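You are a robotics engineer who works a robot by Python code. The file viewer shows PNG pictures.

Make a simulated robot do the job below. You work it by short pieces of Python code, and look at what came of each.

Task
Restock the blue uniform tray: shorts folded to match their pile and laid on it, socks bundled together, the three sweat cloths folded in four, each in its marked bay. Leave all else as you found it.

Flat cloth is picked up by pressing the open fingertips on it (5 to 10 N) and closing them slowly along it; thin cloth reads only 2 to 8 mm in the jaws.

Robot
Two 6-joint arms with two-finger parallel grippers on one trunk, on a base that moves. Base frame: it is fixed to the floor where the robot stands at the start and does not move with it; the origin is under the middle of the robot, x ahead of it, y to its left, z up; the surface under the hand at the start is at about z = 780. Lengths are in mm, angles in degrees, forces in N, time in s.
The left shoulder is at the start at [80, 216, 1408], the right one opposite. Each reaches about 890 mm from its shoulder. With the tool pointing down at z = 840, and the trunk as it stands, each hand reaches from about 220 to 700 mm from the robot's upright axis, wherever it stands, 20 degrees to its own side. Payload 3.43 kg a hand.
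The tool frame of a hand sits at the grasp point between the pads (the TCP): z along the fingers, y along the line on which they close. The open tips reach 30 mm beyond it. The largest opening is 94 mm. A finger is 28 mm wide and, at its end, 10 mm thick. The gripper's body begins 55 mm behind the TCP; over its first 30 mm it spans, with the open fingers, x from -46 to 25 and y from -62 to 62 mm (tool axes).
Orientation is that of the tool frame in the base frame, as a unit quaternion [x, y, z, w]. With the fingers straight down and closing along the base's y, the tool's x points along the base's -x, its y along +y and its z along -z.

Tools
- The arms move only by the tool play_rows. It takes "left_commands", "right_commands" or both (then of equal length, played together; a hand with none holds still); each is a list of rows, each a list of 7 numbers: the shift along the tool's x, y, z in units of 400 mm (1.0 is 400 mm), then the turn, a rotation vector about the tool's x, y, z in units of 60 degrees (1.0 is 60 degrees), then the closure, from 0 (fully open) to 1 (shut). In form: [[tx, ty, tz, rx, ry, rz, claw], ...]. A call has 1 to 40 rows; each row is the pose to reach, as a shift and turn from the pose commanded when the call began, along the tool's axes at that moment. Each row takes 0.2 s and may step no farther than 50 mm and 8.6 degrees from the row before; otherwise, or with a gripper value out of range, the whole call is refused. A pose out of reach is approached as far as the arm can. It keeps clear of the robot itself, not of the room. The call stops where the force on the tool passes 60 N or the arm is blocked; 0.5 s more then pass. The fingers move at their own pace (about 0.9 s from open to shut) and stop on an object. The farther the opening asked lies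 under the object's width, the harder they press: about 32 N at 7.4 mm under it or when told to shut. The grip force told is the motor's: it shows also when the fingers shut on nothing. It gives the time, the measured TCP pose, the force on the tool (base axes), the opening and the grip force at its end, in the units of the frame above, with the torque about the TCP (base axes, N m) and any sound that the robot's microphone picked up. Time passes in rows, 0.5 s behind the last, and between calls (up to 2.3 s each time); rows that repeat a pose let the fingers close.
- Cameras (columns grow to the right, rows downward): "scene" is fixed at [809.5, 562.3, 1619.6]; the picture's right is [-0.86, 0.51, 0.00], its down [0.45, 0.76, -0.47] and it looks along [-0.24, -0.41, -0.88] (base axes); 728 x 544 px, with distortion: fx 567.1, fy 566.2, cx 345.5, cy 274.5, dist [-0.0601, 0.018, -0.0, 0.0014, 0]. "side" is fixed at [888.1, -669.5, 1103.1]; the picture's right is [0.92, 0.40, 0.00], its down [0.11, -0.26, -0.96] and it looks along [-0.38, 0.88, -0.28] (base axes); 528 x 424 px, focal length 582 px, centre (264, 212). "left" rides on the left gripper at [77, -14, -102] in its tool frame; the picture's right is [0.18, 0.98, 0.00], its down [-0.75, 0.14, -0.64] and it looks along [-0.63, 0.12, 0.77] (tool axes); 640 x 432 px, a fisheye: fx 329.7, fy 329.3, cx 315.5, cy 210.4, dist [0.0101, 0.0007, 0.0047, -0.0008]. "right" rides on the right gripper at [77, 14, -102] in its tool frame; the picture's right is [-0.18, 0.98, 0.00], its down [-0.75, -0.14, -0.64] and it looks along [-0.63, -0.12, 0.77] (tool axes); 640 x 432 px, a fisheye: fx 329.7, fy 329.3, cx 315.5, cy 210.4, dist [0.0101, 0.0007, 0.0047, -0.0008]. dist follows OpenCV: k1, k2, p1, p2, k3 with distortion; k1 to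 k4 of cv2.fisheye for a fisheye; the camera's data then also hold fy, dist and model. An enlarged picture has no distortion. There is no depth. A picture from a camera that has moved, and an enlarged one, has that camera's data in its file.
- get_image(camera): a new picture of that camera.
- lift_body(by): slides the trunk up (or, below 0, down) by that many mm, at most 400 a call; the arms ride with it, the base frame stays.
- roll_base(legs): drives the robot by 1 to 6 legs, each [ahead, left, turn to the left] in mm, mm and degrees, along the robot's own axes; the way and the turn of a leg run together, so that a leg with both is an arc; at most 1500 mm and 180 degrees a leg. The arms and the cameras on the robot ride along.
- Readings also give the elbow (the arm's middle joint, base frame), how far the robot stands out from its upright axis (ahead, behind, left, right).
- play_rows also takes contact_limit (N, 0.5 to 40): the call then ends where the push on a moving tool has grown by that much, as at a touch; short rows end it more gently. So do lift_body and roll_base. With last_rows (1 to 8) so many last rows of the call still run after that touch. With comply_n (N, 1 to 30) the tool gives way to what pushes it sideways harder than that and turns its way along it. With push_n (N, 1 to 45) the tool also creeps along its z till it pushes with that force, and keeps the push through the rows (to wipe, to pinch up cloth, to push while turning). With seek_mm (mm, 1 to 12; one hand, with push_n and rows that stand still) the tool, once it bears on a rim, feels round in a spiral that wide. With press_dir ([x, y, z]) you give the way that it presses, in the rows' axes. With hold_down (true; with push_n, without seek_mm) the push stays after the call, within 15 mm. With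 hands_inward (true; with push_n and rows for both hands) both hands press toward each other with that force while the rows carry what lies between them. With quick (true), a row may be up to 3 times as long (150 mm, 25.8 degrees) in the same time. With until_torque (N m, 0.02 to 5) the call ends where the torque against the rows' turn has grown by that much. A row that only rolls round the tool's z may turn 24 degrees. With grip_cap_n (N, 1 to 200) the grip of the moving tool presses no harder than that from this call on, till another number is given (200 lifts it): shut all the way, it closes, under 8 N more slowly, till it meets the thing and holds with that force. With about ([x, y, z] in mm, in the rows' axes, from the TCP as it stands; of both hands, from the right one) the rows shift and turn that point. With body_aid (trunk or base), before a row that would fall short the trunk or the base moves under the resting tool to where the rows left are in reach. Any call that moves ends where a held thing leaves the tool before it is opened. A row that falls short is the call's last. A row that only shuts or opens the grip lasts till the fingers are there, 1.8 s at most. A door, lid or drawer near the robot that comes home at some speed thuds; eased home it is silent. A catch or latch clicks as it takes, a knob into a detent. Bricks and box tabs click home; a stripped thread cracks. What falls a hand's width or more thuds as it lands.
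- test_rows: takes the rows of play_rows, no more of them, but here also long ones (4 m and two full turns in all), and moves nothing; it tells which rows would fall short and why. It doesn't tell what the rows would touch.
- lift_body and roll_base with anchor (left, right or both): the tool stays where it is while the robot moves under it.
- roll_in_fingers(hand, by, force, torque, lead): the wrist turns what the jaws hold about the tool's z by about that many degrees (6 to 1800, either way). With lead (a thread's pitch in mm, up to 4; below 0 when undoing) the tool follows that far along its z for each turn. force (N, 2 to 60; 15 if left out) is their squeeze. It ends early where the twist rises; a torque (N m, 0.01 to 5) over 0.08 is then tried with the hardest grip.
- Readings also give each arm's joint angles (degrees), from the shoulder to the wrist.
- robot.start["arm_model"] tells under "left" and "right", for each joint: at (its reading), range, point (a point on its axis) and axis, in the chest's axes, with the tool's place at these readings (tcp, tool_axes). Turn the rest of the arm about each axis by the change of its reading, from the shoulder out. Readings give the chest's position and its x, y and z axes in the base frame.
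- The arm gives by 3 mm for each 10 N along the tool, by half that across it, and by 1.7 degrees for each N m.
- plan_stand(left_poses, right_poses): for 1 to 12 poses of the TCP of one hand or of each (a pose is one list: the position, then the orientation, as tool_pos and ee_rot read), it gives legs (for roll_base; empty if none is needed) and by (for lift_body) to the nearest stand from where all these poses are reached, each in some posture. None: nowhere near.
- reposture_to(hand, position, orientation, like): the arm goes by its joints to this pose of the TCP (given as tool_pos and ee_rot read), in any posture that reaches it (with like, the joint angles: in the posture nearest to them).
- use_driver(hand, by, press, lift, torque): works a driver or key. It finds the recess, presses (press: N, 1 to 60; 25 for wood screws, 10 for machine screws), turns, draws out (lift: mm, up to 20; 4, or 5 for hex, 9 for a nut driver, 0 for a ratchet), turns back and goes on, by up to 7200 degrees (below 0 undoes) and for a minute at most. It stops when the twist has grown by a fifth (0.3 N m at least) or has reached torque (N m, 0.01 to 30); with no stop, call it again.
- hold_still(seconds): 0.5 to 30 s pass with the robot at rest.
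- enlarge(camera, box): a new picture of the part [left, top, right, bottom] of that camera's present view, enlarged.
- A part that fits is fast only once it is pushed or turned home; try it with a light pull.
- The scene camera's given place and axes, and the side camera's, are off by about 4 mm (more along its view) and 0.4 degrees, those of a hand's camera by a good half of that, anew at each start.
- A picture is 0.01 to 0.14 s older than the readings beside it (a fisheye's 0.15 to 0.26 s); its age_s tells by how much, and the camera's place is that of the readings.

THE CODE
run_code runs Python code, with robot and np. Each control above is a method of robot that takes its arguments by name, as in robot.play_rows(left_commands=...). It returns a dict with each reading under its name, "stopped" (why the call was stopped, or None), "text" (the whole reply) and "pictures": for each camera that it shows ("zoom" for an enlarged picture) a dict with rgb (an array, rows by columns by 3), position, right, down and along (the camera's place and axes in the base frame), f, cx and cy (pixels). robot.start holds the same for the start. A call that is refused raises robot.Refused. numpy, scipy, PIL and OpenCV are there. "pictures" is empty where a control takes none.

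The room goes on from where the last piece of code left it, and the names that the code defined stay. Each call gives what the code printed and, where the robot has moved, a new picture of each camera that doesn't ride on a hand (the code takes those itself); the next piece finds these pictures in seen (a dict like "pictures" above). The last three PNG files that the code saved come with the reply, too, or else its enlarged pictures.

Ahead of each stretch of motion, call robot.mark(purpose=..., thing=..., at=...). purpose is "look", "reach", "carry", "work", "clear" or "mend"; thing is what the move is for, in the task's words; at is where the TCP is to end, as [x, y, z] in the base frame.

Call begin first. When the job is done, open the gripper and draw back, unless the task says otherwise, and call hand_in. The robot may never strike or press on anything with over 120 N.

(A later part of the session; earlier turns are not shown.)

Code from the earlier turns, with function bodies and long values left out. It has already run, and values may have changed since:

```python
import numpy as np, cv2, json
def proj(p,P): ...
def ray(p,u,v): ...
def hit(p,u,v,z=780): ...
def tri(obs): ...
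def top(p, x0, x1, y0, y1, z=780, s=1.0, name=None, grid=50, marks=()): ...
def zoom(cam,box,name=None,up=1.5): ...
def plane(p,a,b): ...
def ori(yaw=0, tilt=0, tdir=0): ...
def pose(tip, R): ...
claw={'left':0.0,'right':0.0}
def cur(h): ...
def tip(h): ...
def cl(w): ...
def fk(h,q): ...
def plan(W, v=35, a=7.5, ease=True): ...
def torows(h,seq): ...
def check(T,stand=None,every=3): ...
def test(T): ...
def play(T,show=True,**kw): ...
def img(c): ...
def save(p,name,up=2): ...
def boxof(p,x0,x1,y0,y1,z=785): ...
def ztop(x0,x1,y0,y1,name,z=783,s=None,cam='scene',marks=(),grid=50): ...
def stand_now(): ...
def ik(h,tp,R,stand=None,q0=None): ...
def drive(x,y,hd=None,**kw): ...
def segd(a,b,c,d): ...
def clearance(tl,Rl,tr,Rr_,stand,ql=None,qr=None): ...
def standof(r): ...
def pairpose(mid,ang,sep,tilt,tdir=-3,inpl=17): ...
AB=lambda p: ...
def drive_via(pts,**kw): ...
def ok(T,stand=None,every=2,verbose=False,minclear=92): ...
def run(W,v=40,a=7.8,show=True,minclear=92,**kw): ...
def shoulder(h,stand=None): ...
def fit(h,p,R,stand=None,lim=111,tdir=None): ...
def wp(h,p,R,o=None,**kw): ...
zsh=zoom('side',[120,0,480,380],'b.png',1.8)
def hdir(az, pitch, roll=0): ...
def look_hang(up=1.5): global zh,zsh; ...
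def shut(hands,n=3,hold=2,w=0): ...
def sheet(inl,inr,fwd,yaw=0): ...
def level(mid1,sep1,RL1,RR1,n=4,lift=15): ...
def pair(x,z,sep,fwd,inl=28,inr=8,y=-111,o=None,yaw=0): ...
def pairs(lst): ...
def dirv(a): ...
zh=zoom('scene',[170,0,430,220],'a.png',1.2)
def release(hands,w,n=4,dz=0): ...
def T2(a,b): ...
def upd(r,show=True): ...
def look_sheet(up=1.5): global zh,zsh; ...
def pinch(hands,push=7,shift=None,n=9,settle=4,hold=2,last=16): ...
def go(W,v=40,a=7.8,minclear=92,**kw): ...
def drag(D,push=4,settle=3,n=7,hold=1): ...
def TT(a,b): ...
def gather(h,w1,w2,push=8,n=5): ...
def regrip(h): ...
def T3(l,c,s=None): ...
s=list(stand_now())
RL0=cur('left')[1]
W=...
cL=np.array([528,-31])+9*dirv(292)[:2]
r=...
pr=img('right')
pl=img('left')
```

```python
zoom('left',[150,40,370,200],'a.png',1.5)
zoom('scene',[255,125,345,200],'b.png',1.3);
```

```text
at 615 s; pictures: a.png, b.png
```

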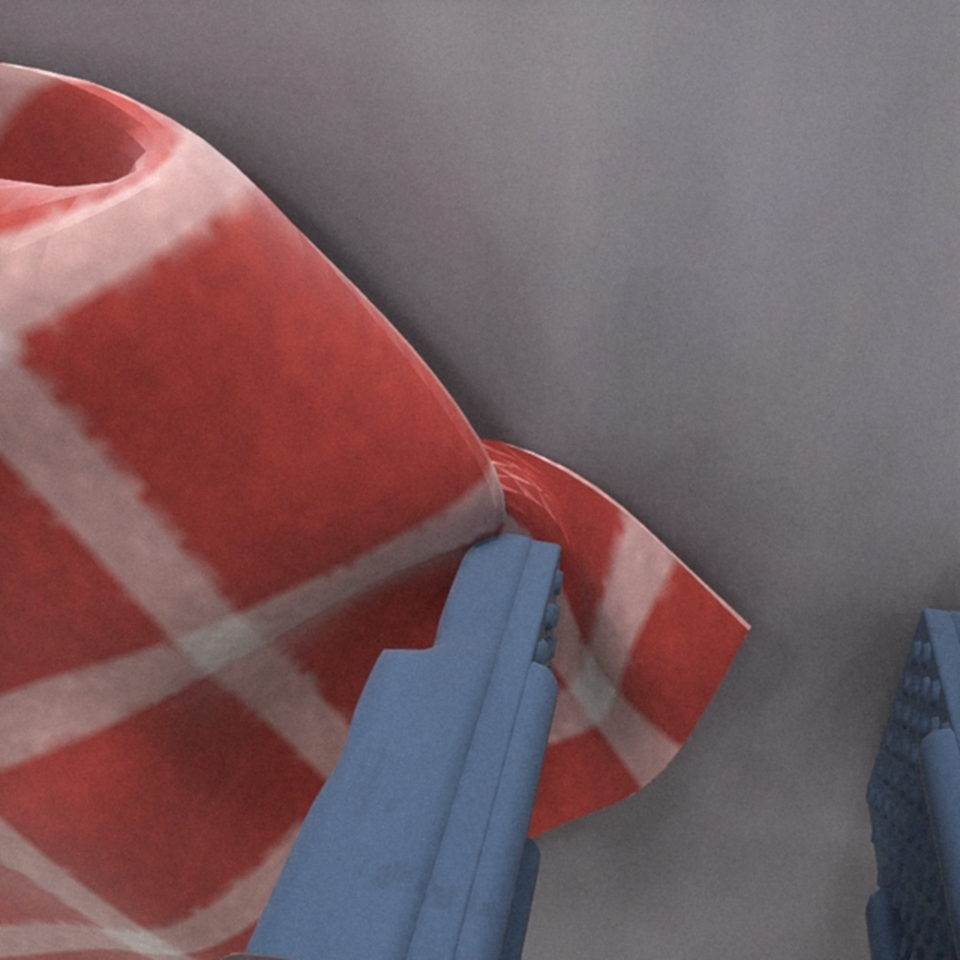

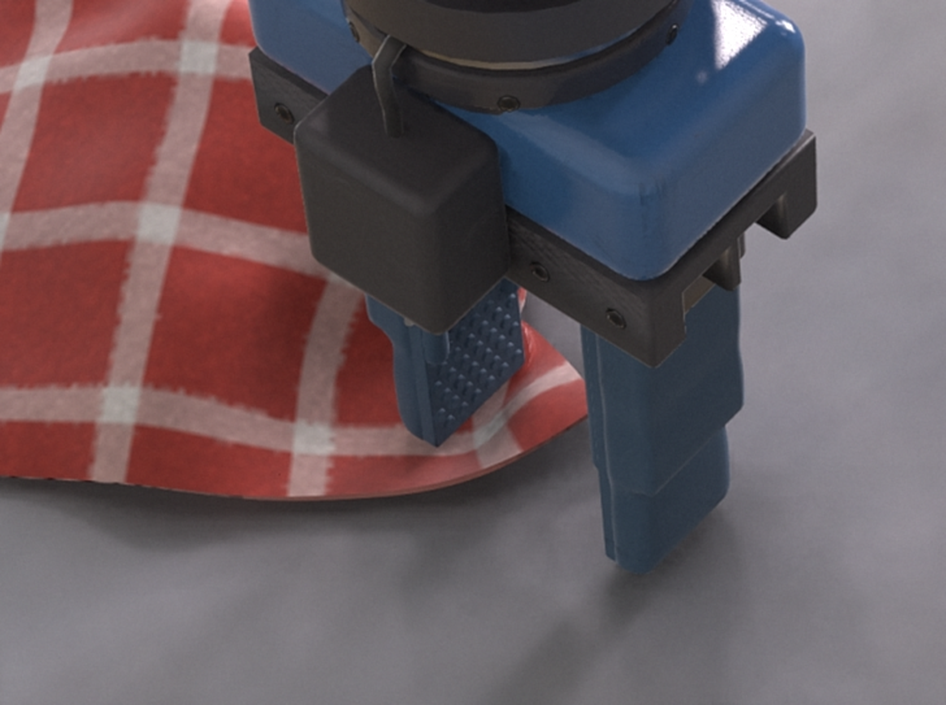

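```python
T={}
for h in ('left','right'):
    p,R=cur(h); c0=claw[h]; c9=cl(15); R2=R; p2=p
    if h=='left':
        R2=ori(22,2,292); p2=tip(h)-R2.apply([0,0,30])
    T[h]=[(p2,R2,c0)]*3+[(p2,R2,c0+(c9-c0)*(i+1)/6) for i in range(6)]+[(p2,R2,1.0)]*3
r=play(T,push_n=7)
zoom('left',[210,60,410,200],'a.png',1.1); zoom('right',[230,60,430,200],'b.png',1.1); z=ztop(440,780,-330,30,'c.png')
```

```text
t 623.1 stopped: None | base [79.3, -112.3, -0.7] chest z 1335.9
   left tip [531.9 -40.6 781.5] F [4.7, -1.2, 6.7] w 5.6 g 3.4 q [-19.4, 5.1, 0.0, 98.3, 1.7, -101.6, 42.3]
   right tip [ 729.7 -190.6  781.8] F [-2.8, -0.9, 7.5] w 1.6 g 31.9 q [-14.4, 46.0, 0.0, 33.4, -0.1, -80.5, -83.5]
at 623 s; pictures: scene, side, a.png, b.png, c.png
```

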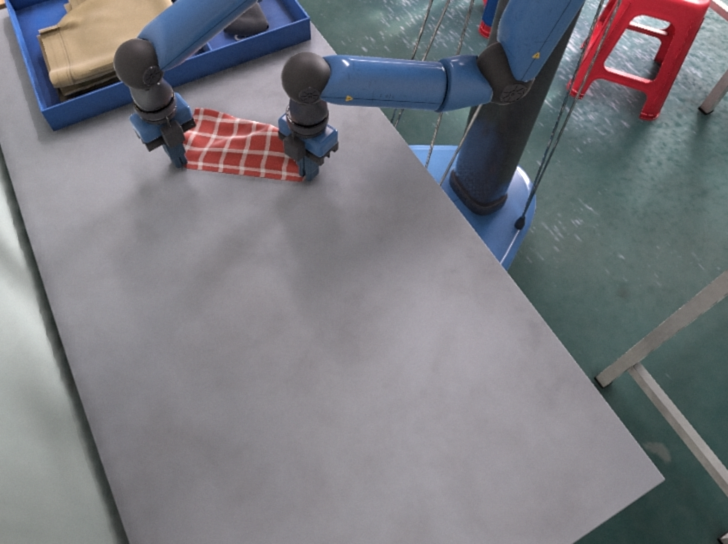

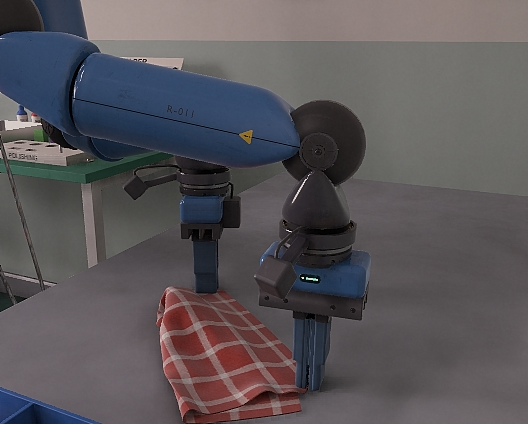

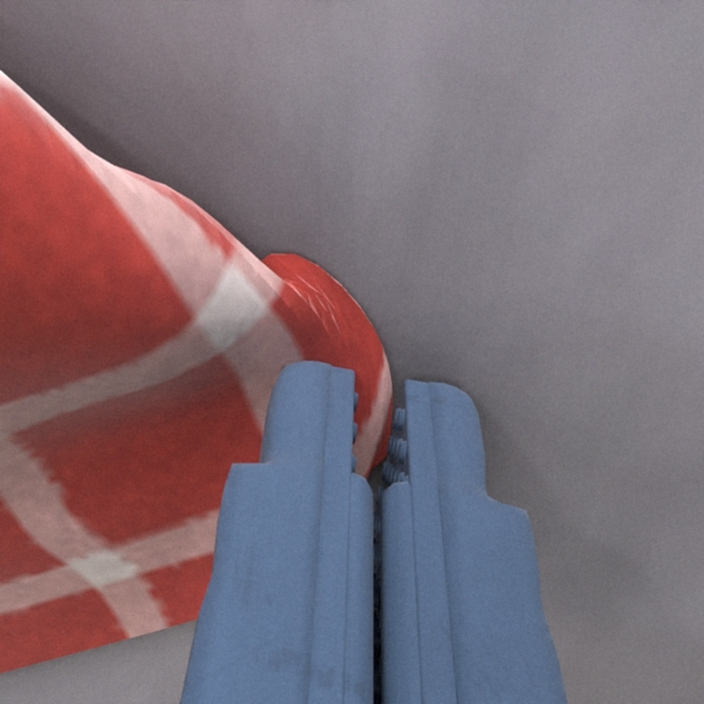

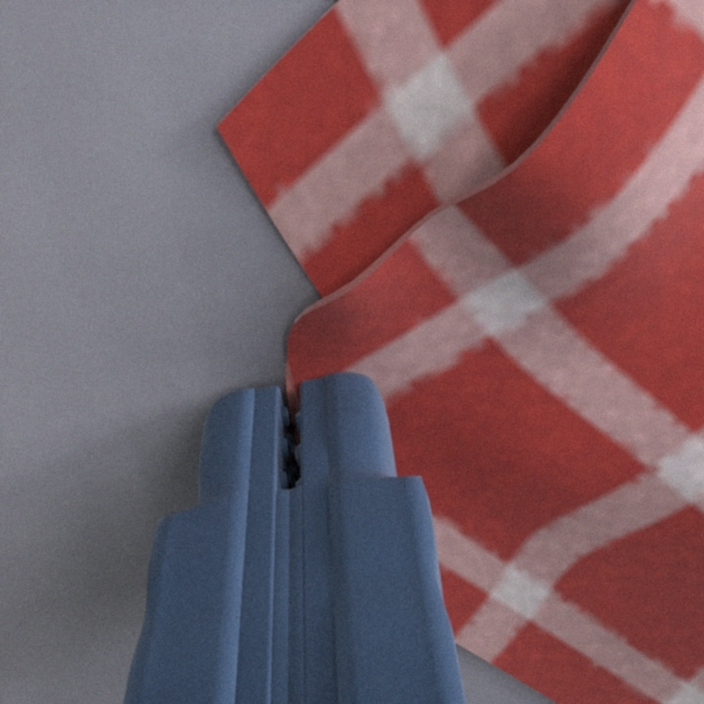

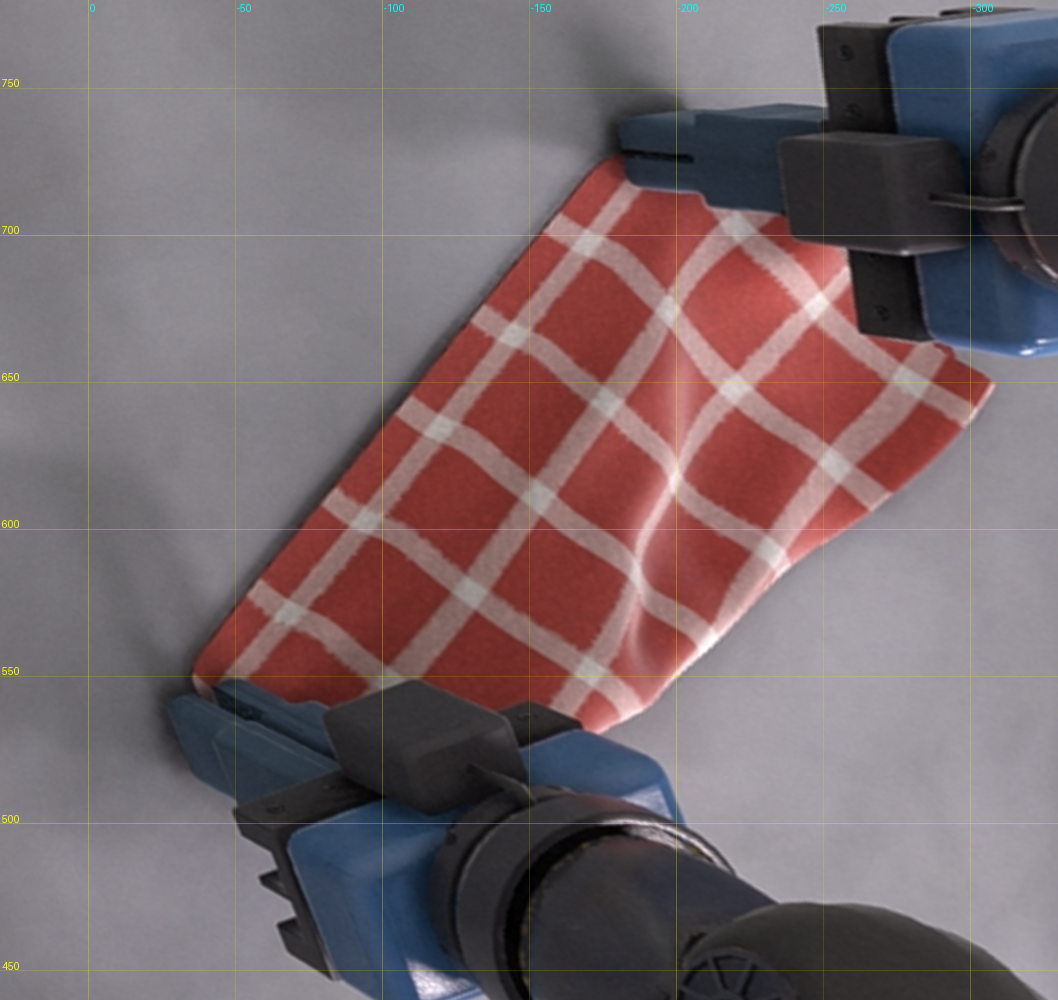

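```python
p,R=cur('left'); d=R.inv().apply([2.4,-1.8,0])/400
r=robot.play_rows(left_commands=[[*d,0,0,0,cl(8)]]+[[*d,0,0,0,1.0]]*3); claw['left']=1.0; upd(r)
zoom('left',[210,60,410,200],'a.png',1.1);
```

```text
t 624.4 stopped: None | base [79.3, -112.3, -0.7] chest z 1335.9
   left tip [533.6 -42.1 781.5] F [1.6, 0.2, 7.1] w 1.8 g 31.5 q [-19.6, 5.5, 0.0, 97.8, 1.7, -101.6, 42.3]
   right tip [ 729.7 -190.5  781.8] F [-2.9, -0.8, 7.6] w 1.6 g 32.4 q [-14.4, 46.0, 0.0, 33.4, -0.1, -80.5, -83.5]
at 624 s; pictures: scene, side, a.png
```

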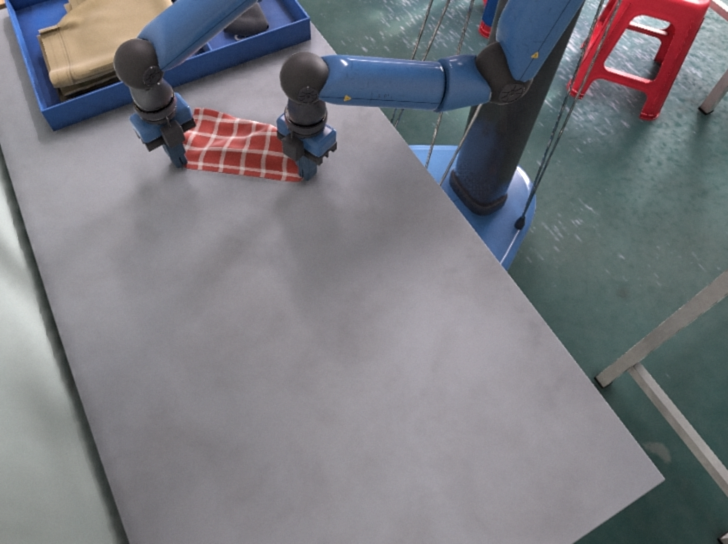

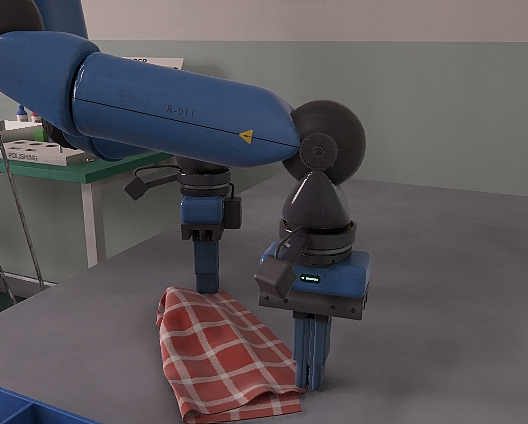

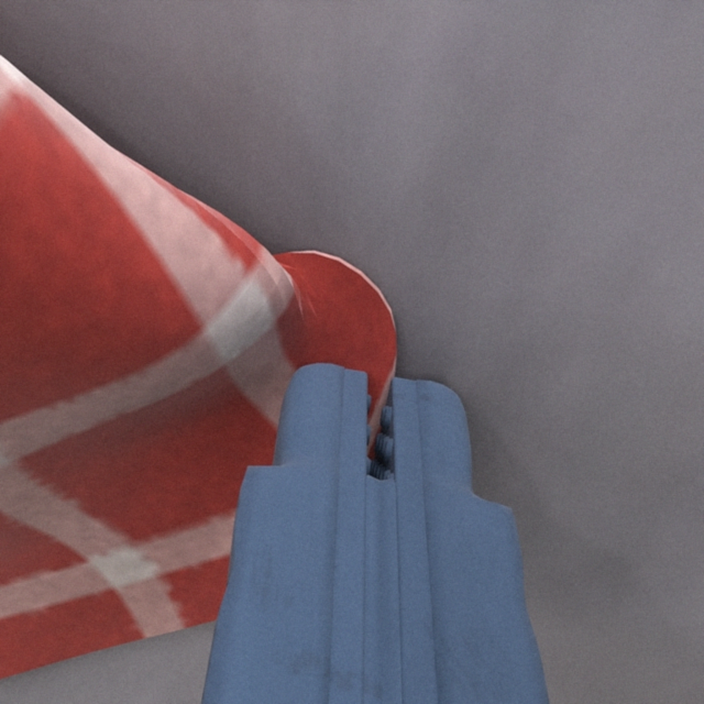

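```python
robot.mark(purpose='work',thing='red sweat cloth',at=[490,-247,1090])
r=robot.lift_body(by=166); upd(r)
RL_,RR_=sheet(26,26,22)
W=level((500,-115,1066),242,RL_,RR_,n=4,lift=30)
r=go(W,v=32)
look_sheet()
```

```text
t 627.0 stopped: None | base [79.3, -112.3, -0.7] chest z 1502.7
   left tip [534.1 -41.7 942.6] F [4.5, -0.5, -1.0] w 1.8 g 32.1 q [-19.6, 5.4, 0.0, 97.0, 1.6, -101.0, 42.4]
   right tip [ 730.4 -190.6  943.3] F [-2.3, 1.2, -1.0] w 1.4 g 32.0 q [-14.4, 45.9, 0.0, 32.9, 0.0, -79.7, -83.5]
t 631.8 stopped: None | base [79.3, -112.3, -0.7] chest z 1502.8
   left tip [ 498.7    5.  1066.4] F [2.5, 0.4, 0.4] w 1.8 g 32.1 q [2.1, -12.3, 0.0, 131.4, 26.6, -97.0, -87.7]
   right tip [ 499.9 -236.3 1065.8] F [-1.9, -2.2, 0.1] w 1.4 g 32.0 q [1.4, -11.3, 0.0, 130.3, 27.0, -97.4, -88.3]
at 634 s; pictures: scene, side, a.png, b.png
```

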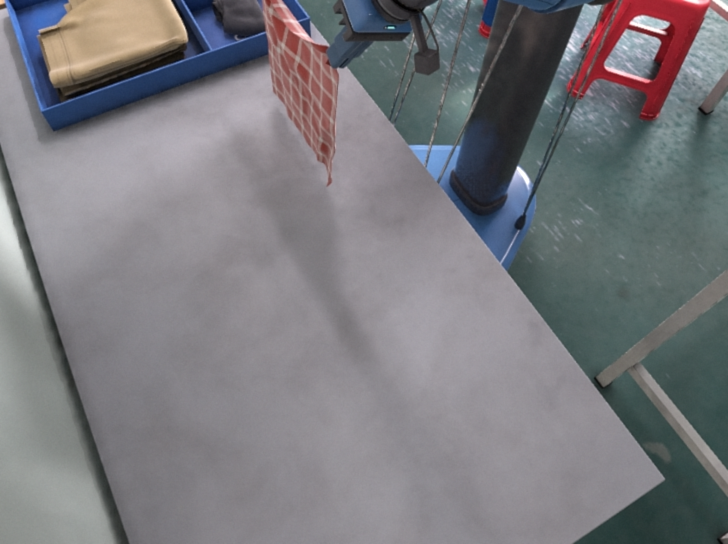

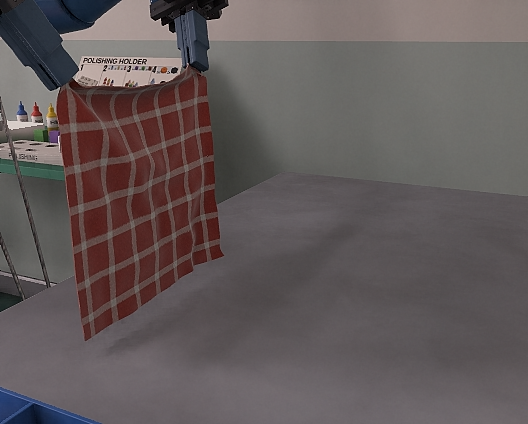

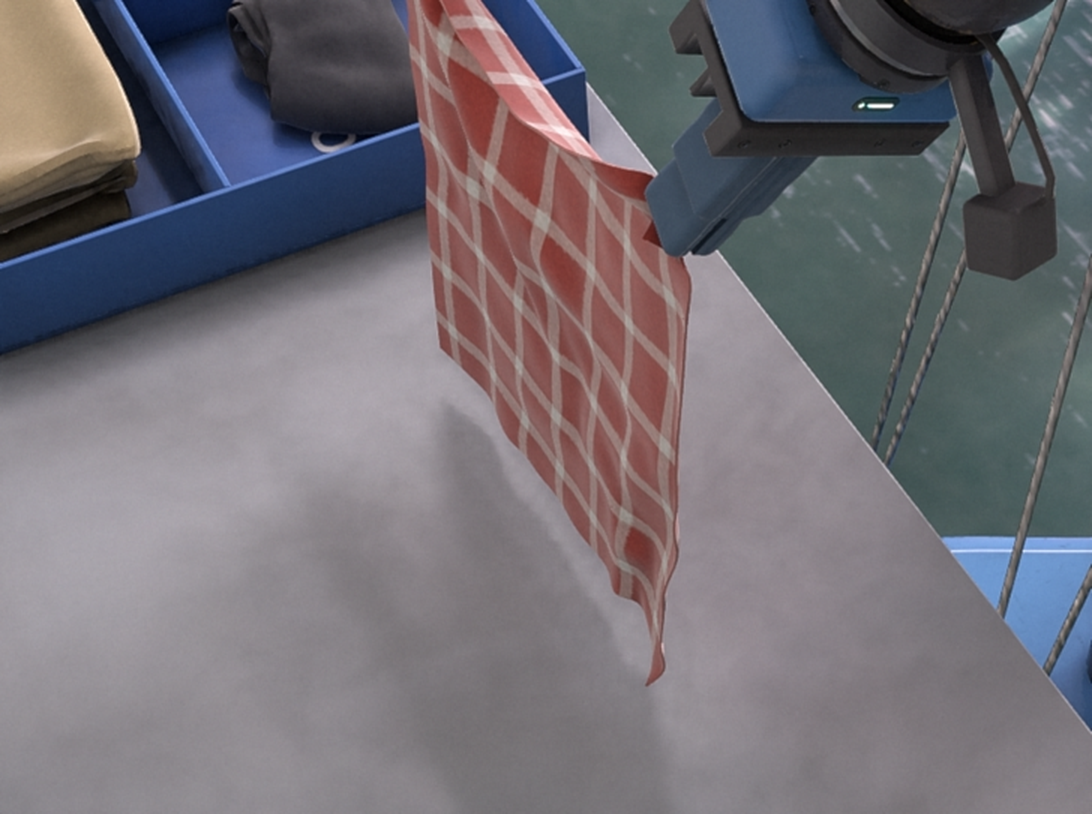

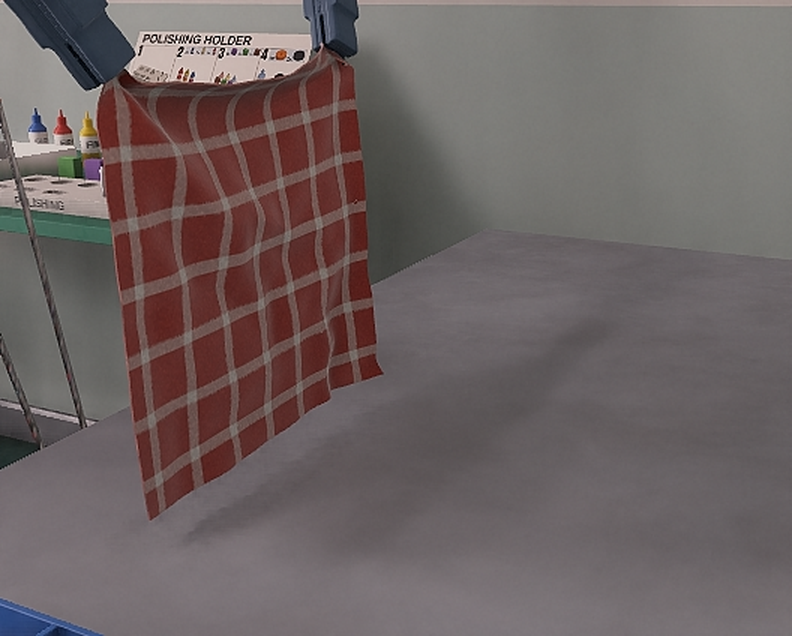

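```python
k=1.5
for a,b in [((646,686),(383,374)),((441,349),(150,521))]:
    print(tri([(zh,a[0]/k,a[1]/k),(zsh,b[0]/k,b[1]/k)]))
zoom('side',[30,30,240,150],'a.png',2); zoom('left',[210,60,410,200],'b.png',1.0); zoom('right',[230,60,430,200],'c.png',1.0);
```

```text
(array([527.7,  17.1, 811.9]), [1.1199080600705127, 1.1199080600705476])
(array([ 507.7, -246.8,  804.6]), [2.591758758691432, 2.5917587586912814])
at 634 s; pictures: a.png, b.png, c.png
```

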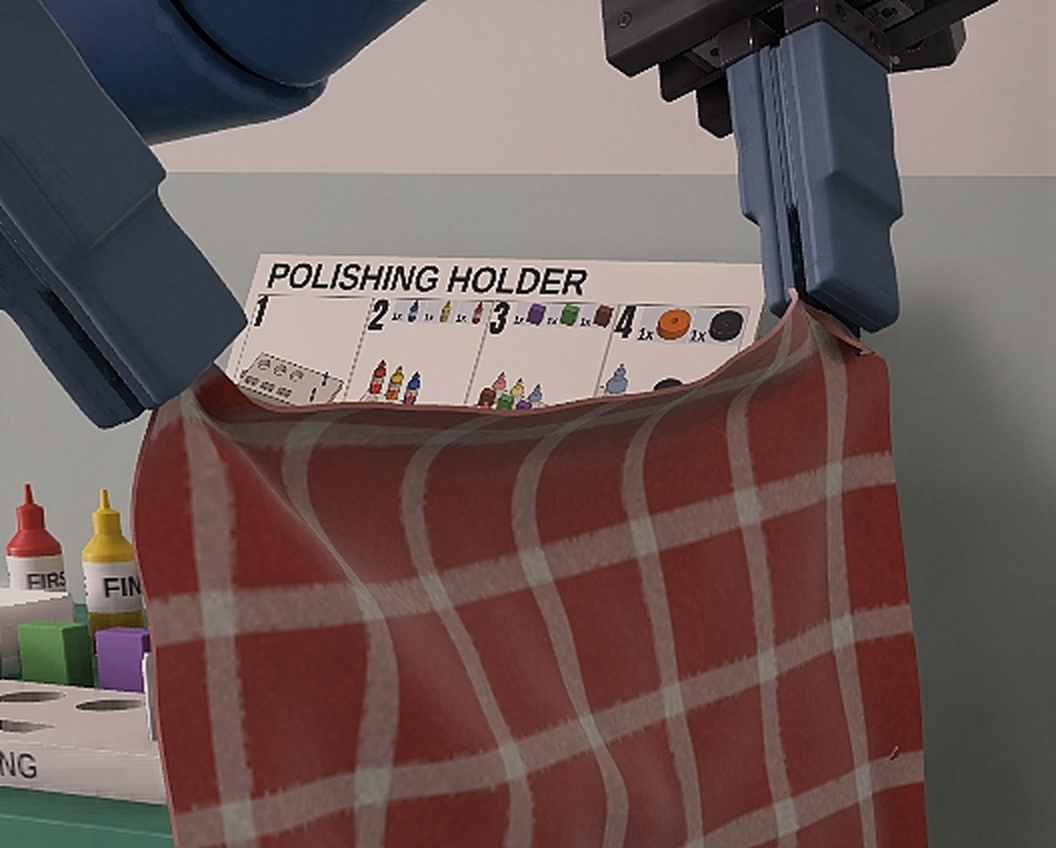

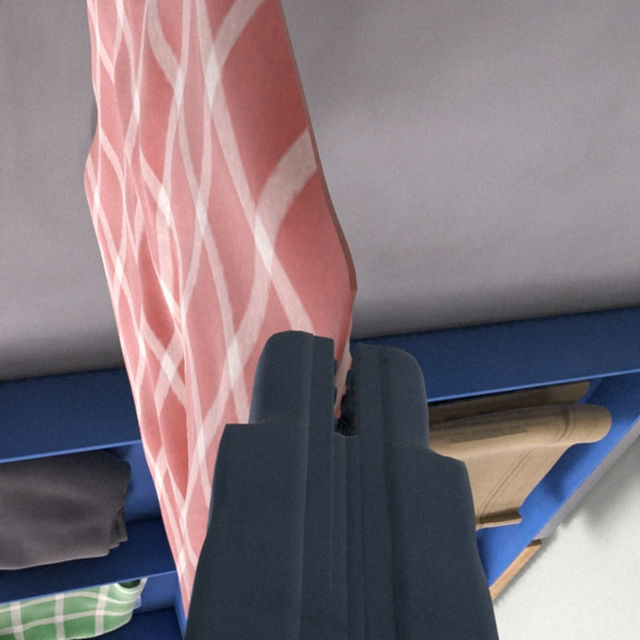

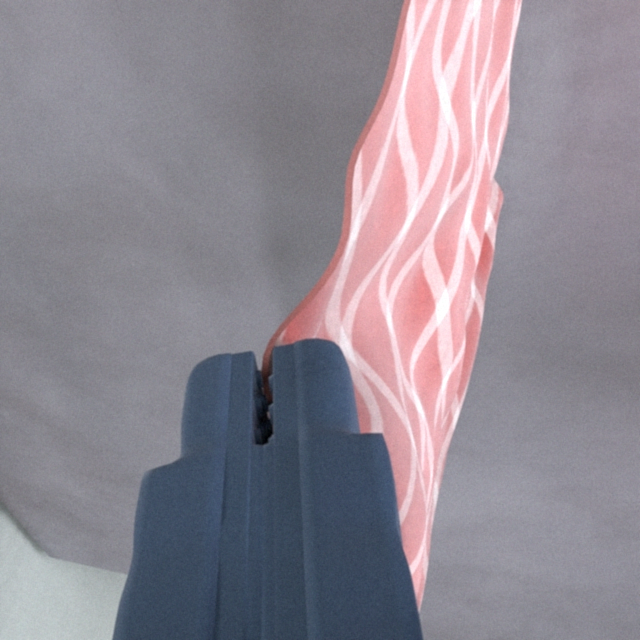

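```python
zt=1039
W=pairs([((512,zt-2,248,20,26,26),dict(y=-115)),((560,zt-24,251,16,26,26),dict(y=-115)),((618,zt-66,251,14,26,26),dict(y=-115)),((686,zt-134,251,12,26,26),dict(y=-115))])
robot.mark(purpose='work',thing='red sweat cloth',at=[680,-253,931])
r=go(W,v=26)
z=ztop(440,740,-310,80,'a.png'); zs=zoom('side',[40,130,400,400],'b.png',1.8)
```

```text
t 637.1 stopped: None | base [79.3, -112.3, -0.7] chest z 1502.8
   left tip [686.2  11.1 906.5] F [2.3, -0.2, -0.3] w 1.8 g 32.6 q [2.2, 20.6, 0.0, 64.5, 27.3, -75.2, -99.4]
   right tip [ 687.9 -241.   906.1] F [-2.7, -0.8, -0.5] w 1.4 g 31.6 q [1.1, 21.7, 0.0, 62.7, 27.6, -74.4, -99.8]
at 637 s; pictures: scene, side, a.png, b.png
```

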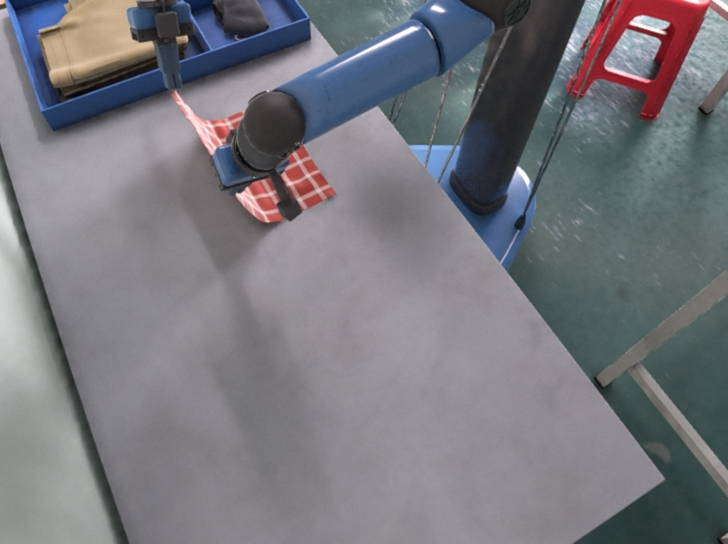

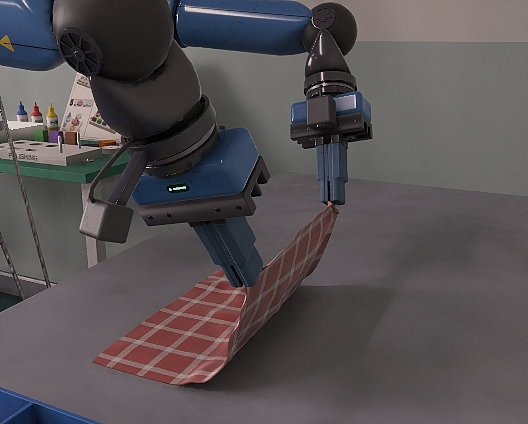

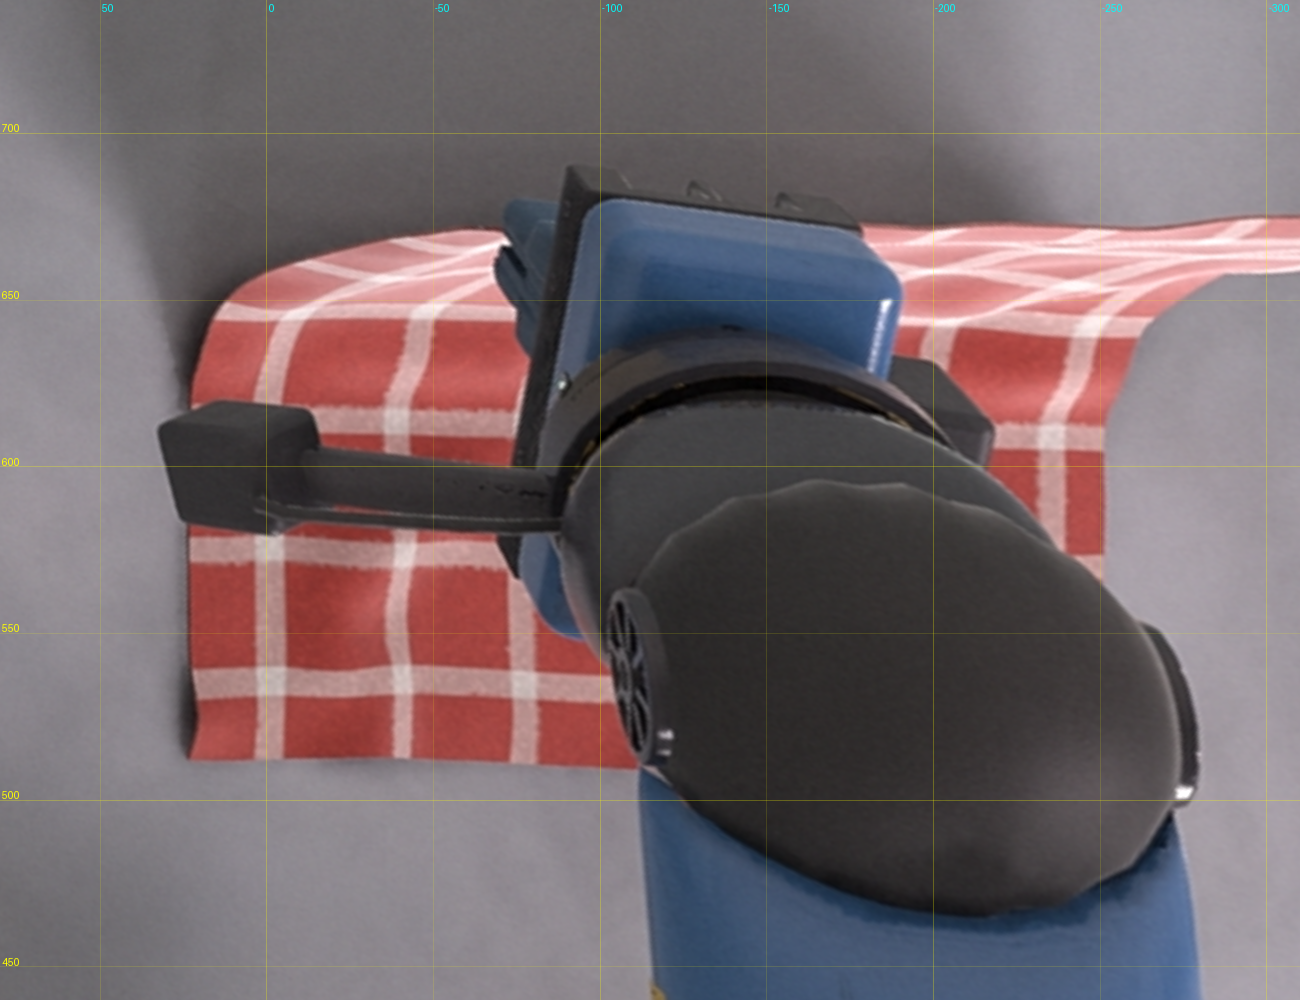

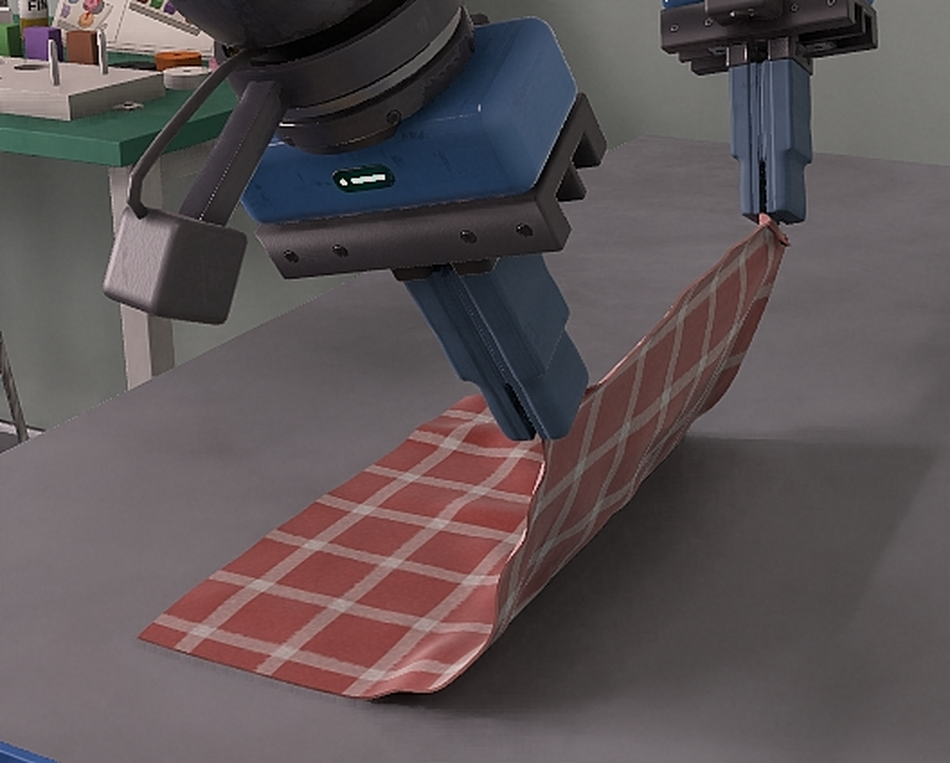

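```python
W=pairs([((640,900,252,18,26,26),dict(y=-113,yaw=-0.5)),((592,860,253,26,24,24),dict(y=-111,yaw=-1)),((553,819,253,31,22,22),dict(y=-109,yaw=-1.3)),((527,802,253,34,20,20),dict(y=-109,yaw=-1.3))])
robot.mark(purpose='work',thing='red sweat cloth',at=[508,-245,826])
r=go(W,v=26)
z=ztop(440,740,-310,80,'a.png'); zoom('side',[20,200,340,424],'b.png',1.8);
```

```text
t 640.2 stopped: None | base [79.3, -112.3, -0.7] chest z 1502.8
   left tip [529.2  17.6 802.9] F [0.3, -1.4, 1.6] w 1.8 g 31.5 q [0.4, -11.7, 0.0, 79.5, 33.7, -39.2, -118.3]
   right tip [ 523.  -235.4  803.5] F [-2.2, -1.1, 0.4] w 1.4 g 32.1 q [-4.8, -12.4, 0.0, 80.4, 29.2, -36.4, -109.2]
at 640 s; pictures: scene, side, a.png, b.png
```

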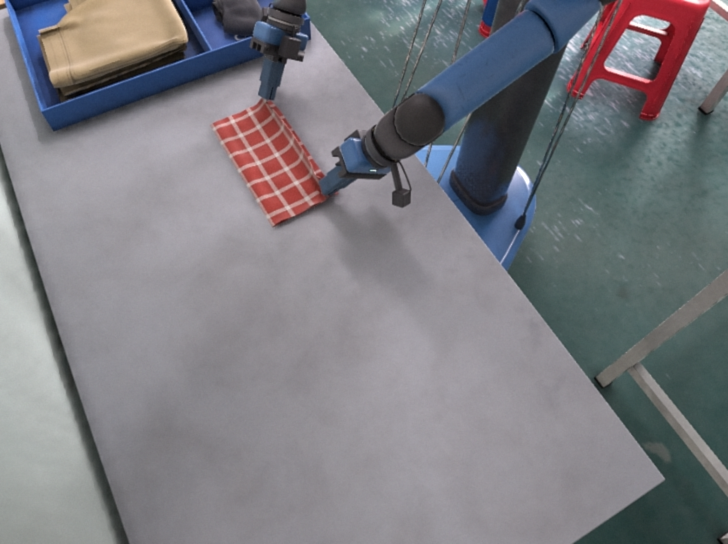

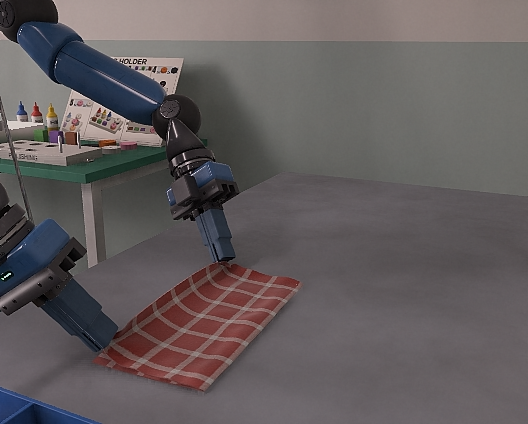

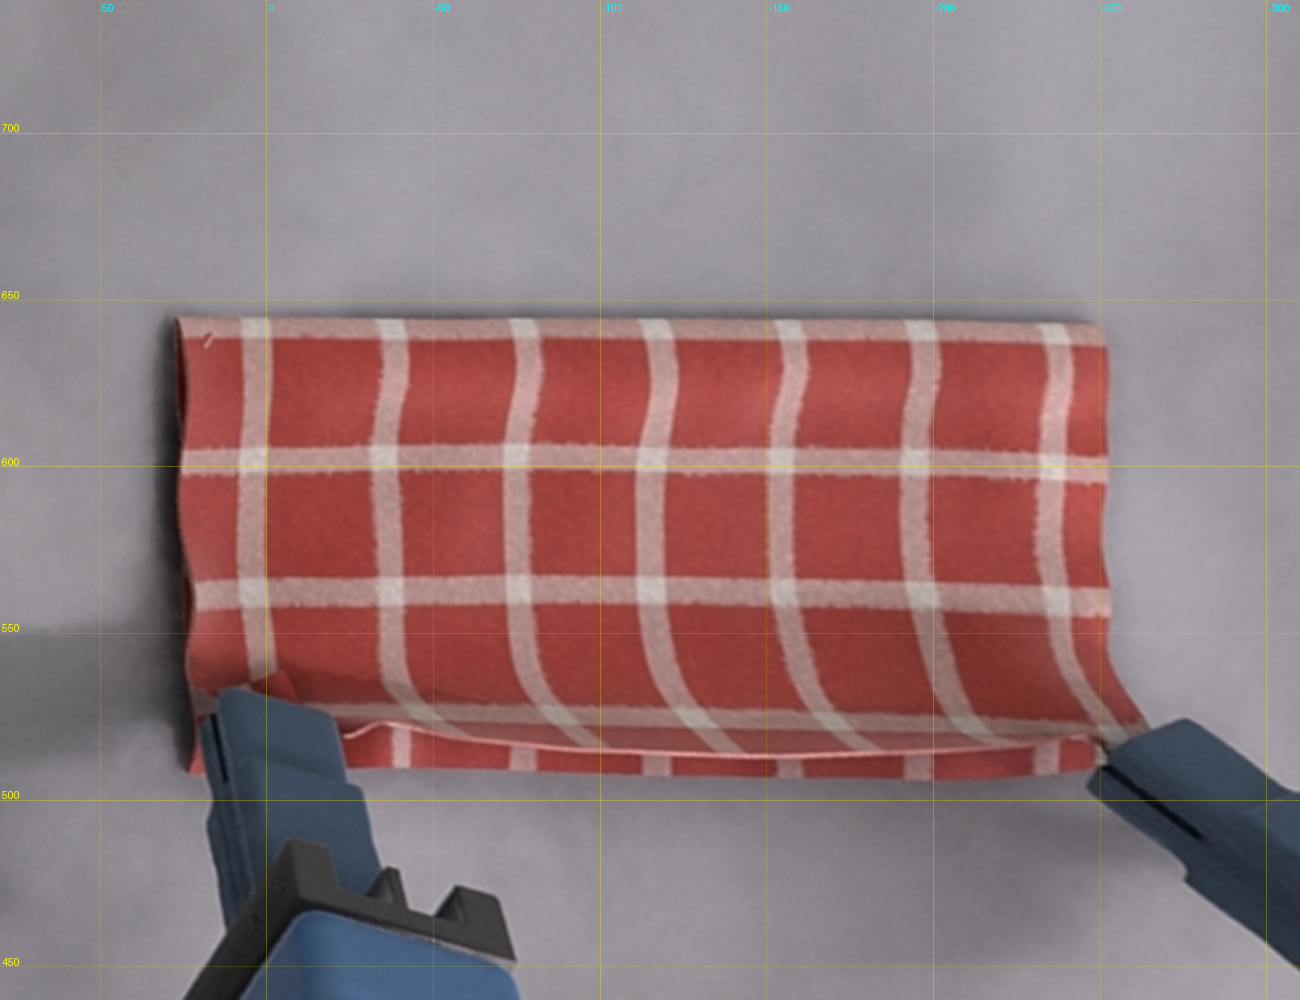

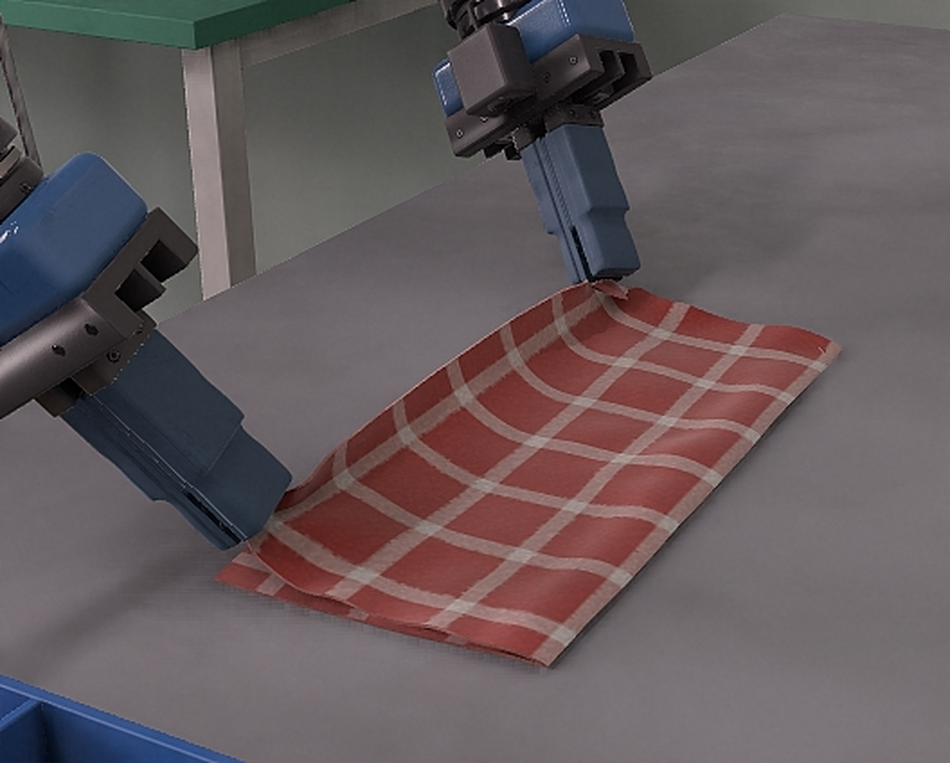

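```python
print(tip('left'), tip('right'))
print(claw)
```

```text
[529.2  17.6 802.9] [ 523.  -235.4  803.5]
{'left': 1.0, 'right': 1.0}
at 640 s; pictures: none, as the robot has not moved
```

```python
robot.mark(purpose='clear',thing='red sweat cloth',at=[575,-106,945])
release(['left','right'],22,3,1.5)
l=tip('left'); r=tip('right')
Rl=cur('left')[1]; Rr=cur('right')[1]
W={'left':[((l[0]-21,l[1]+1,820),None,30),((l[0]-40,l[1]+12,870),None,42),wp('left',(490,130,945),ori(-55,25,0)),wp('left',(470,290,1010),ori(-10,20,25))],
   'right':[((r[0]-21,r[1],818),None,30),((r[0]-37,r[1],868),None,45),((535,-170,905),ori(42,14,0),72),((575,-106,915),ori(0),92)]}
go(W)
print(tip('left'),tip('right'))
```

```text
t 645.7 stopped: None | base [79.3, -112.3, -0.7] chest z 1502.8
   left tip [ 471.   289.6 1010. ] F [0.6, 0.1, -0.9] w 41.8 g 0.1 q [34.2, -9.9, 0.0, 123.2, 2.9, -93.7, -42.9]
   right tip [ 575.2 -106.2  914.6] F [-0.5, -0.8, -0.2] w 90.8 g 0.1 q [-29.0, 18.9, 0.0, 73.8, -0.1, -92.7, 28.4]
[ 471.   289.6 1010. ] [ 575.2 -106.2  914.6]
at 646 s; pictures: scene, side
```

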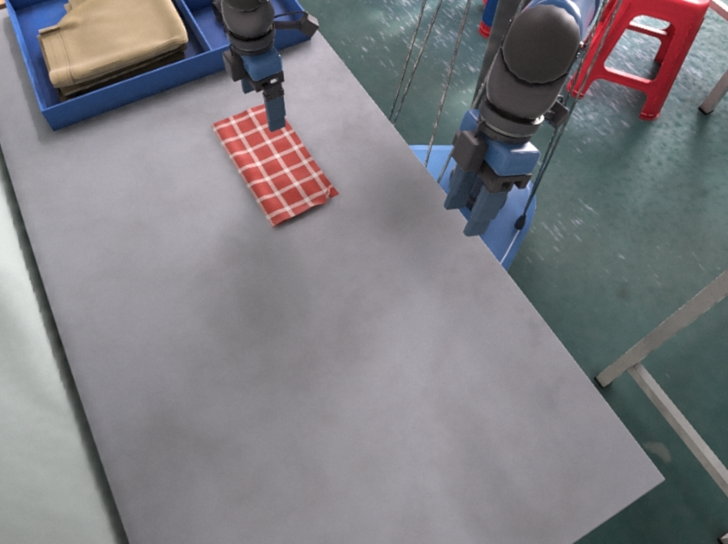

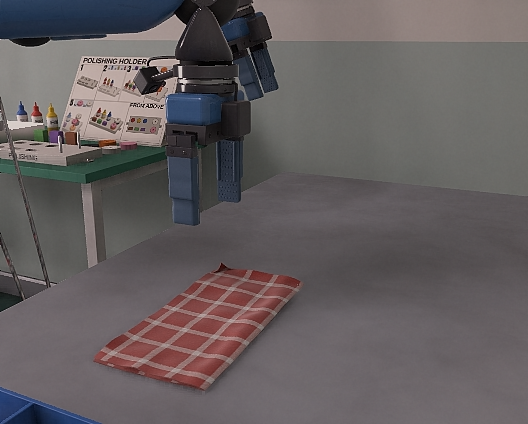

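```python
ztop(470,690,-290,70,'a.png')
p=img('right'); top(p,470,690,-290,70,z=785,s=3.6,name='b.png')
zoom('side',[80,240,320,400],'c.png',1.3)
```

```text
at 646 s; pictures: a.png, b.png, c.png
```

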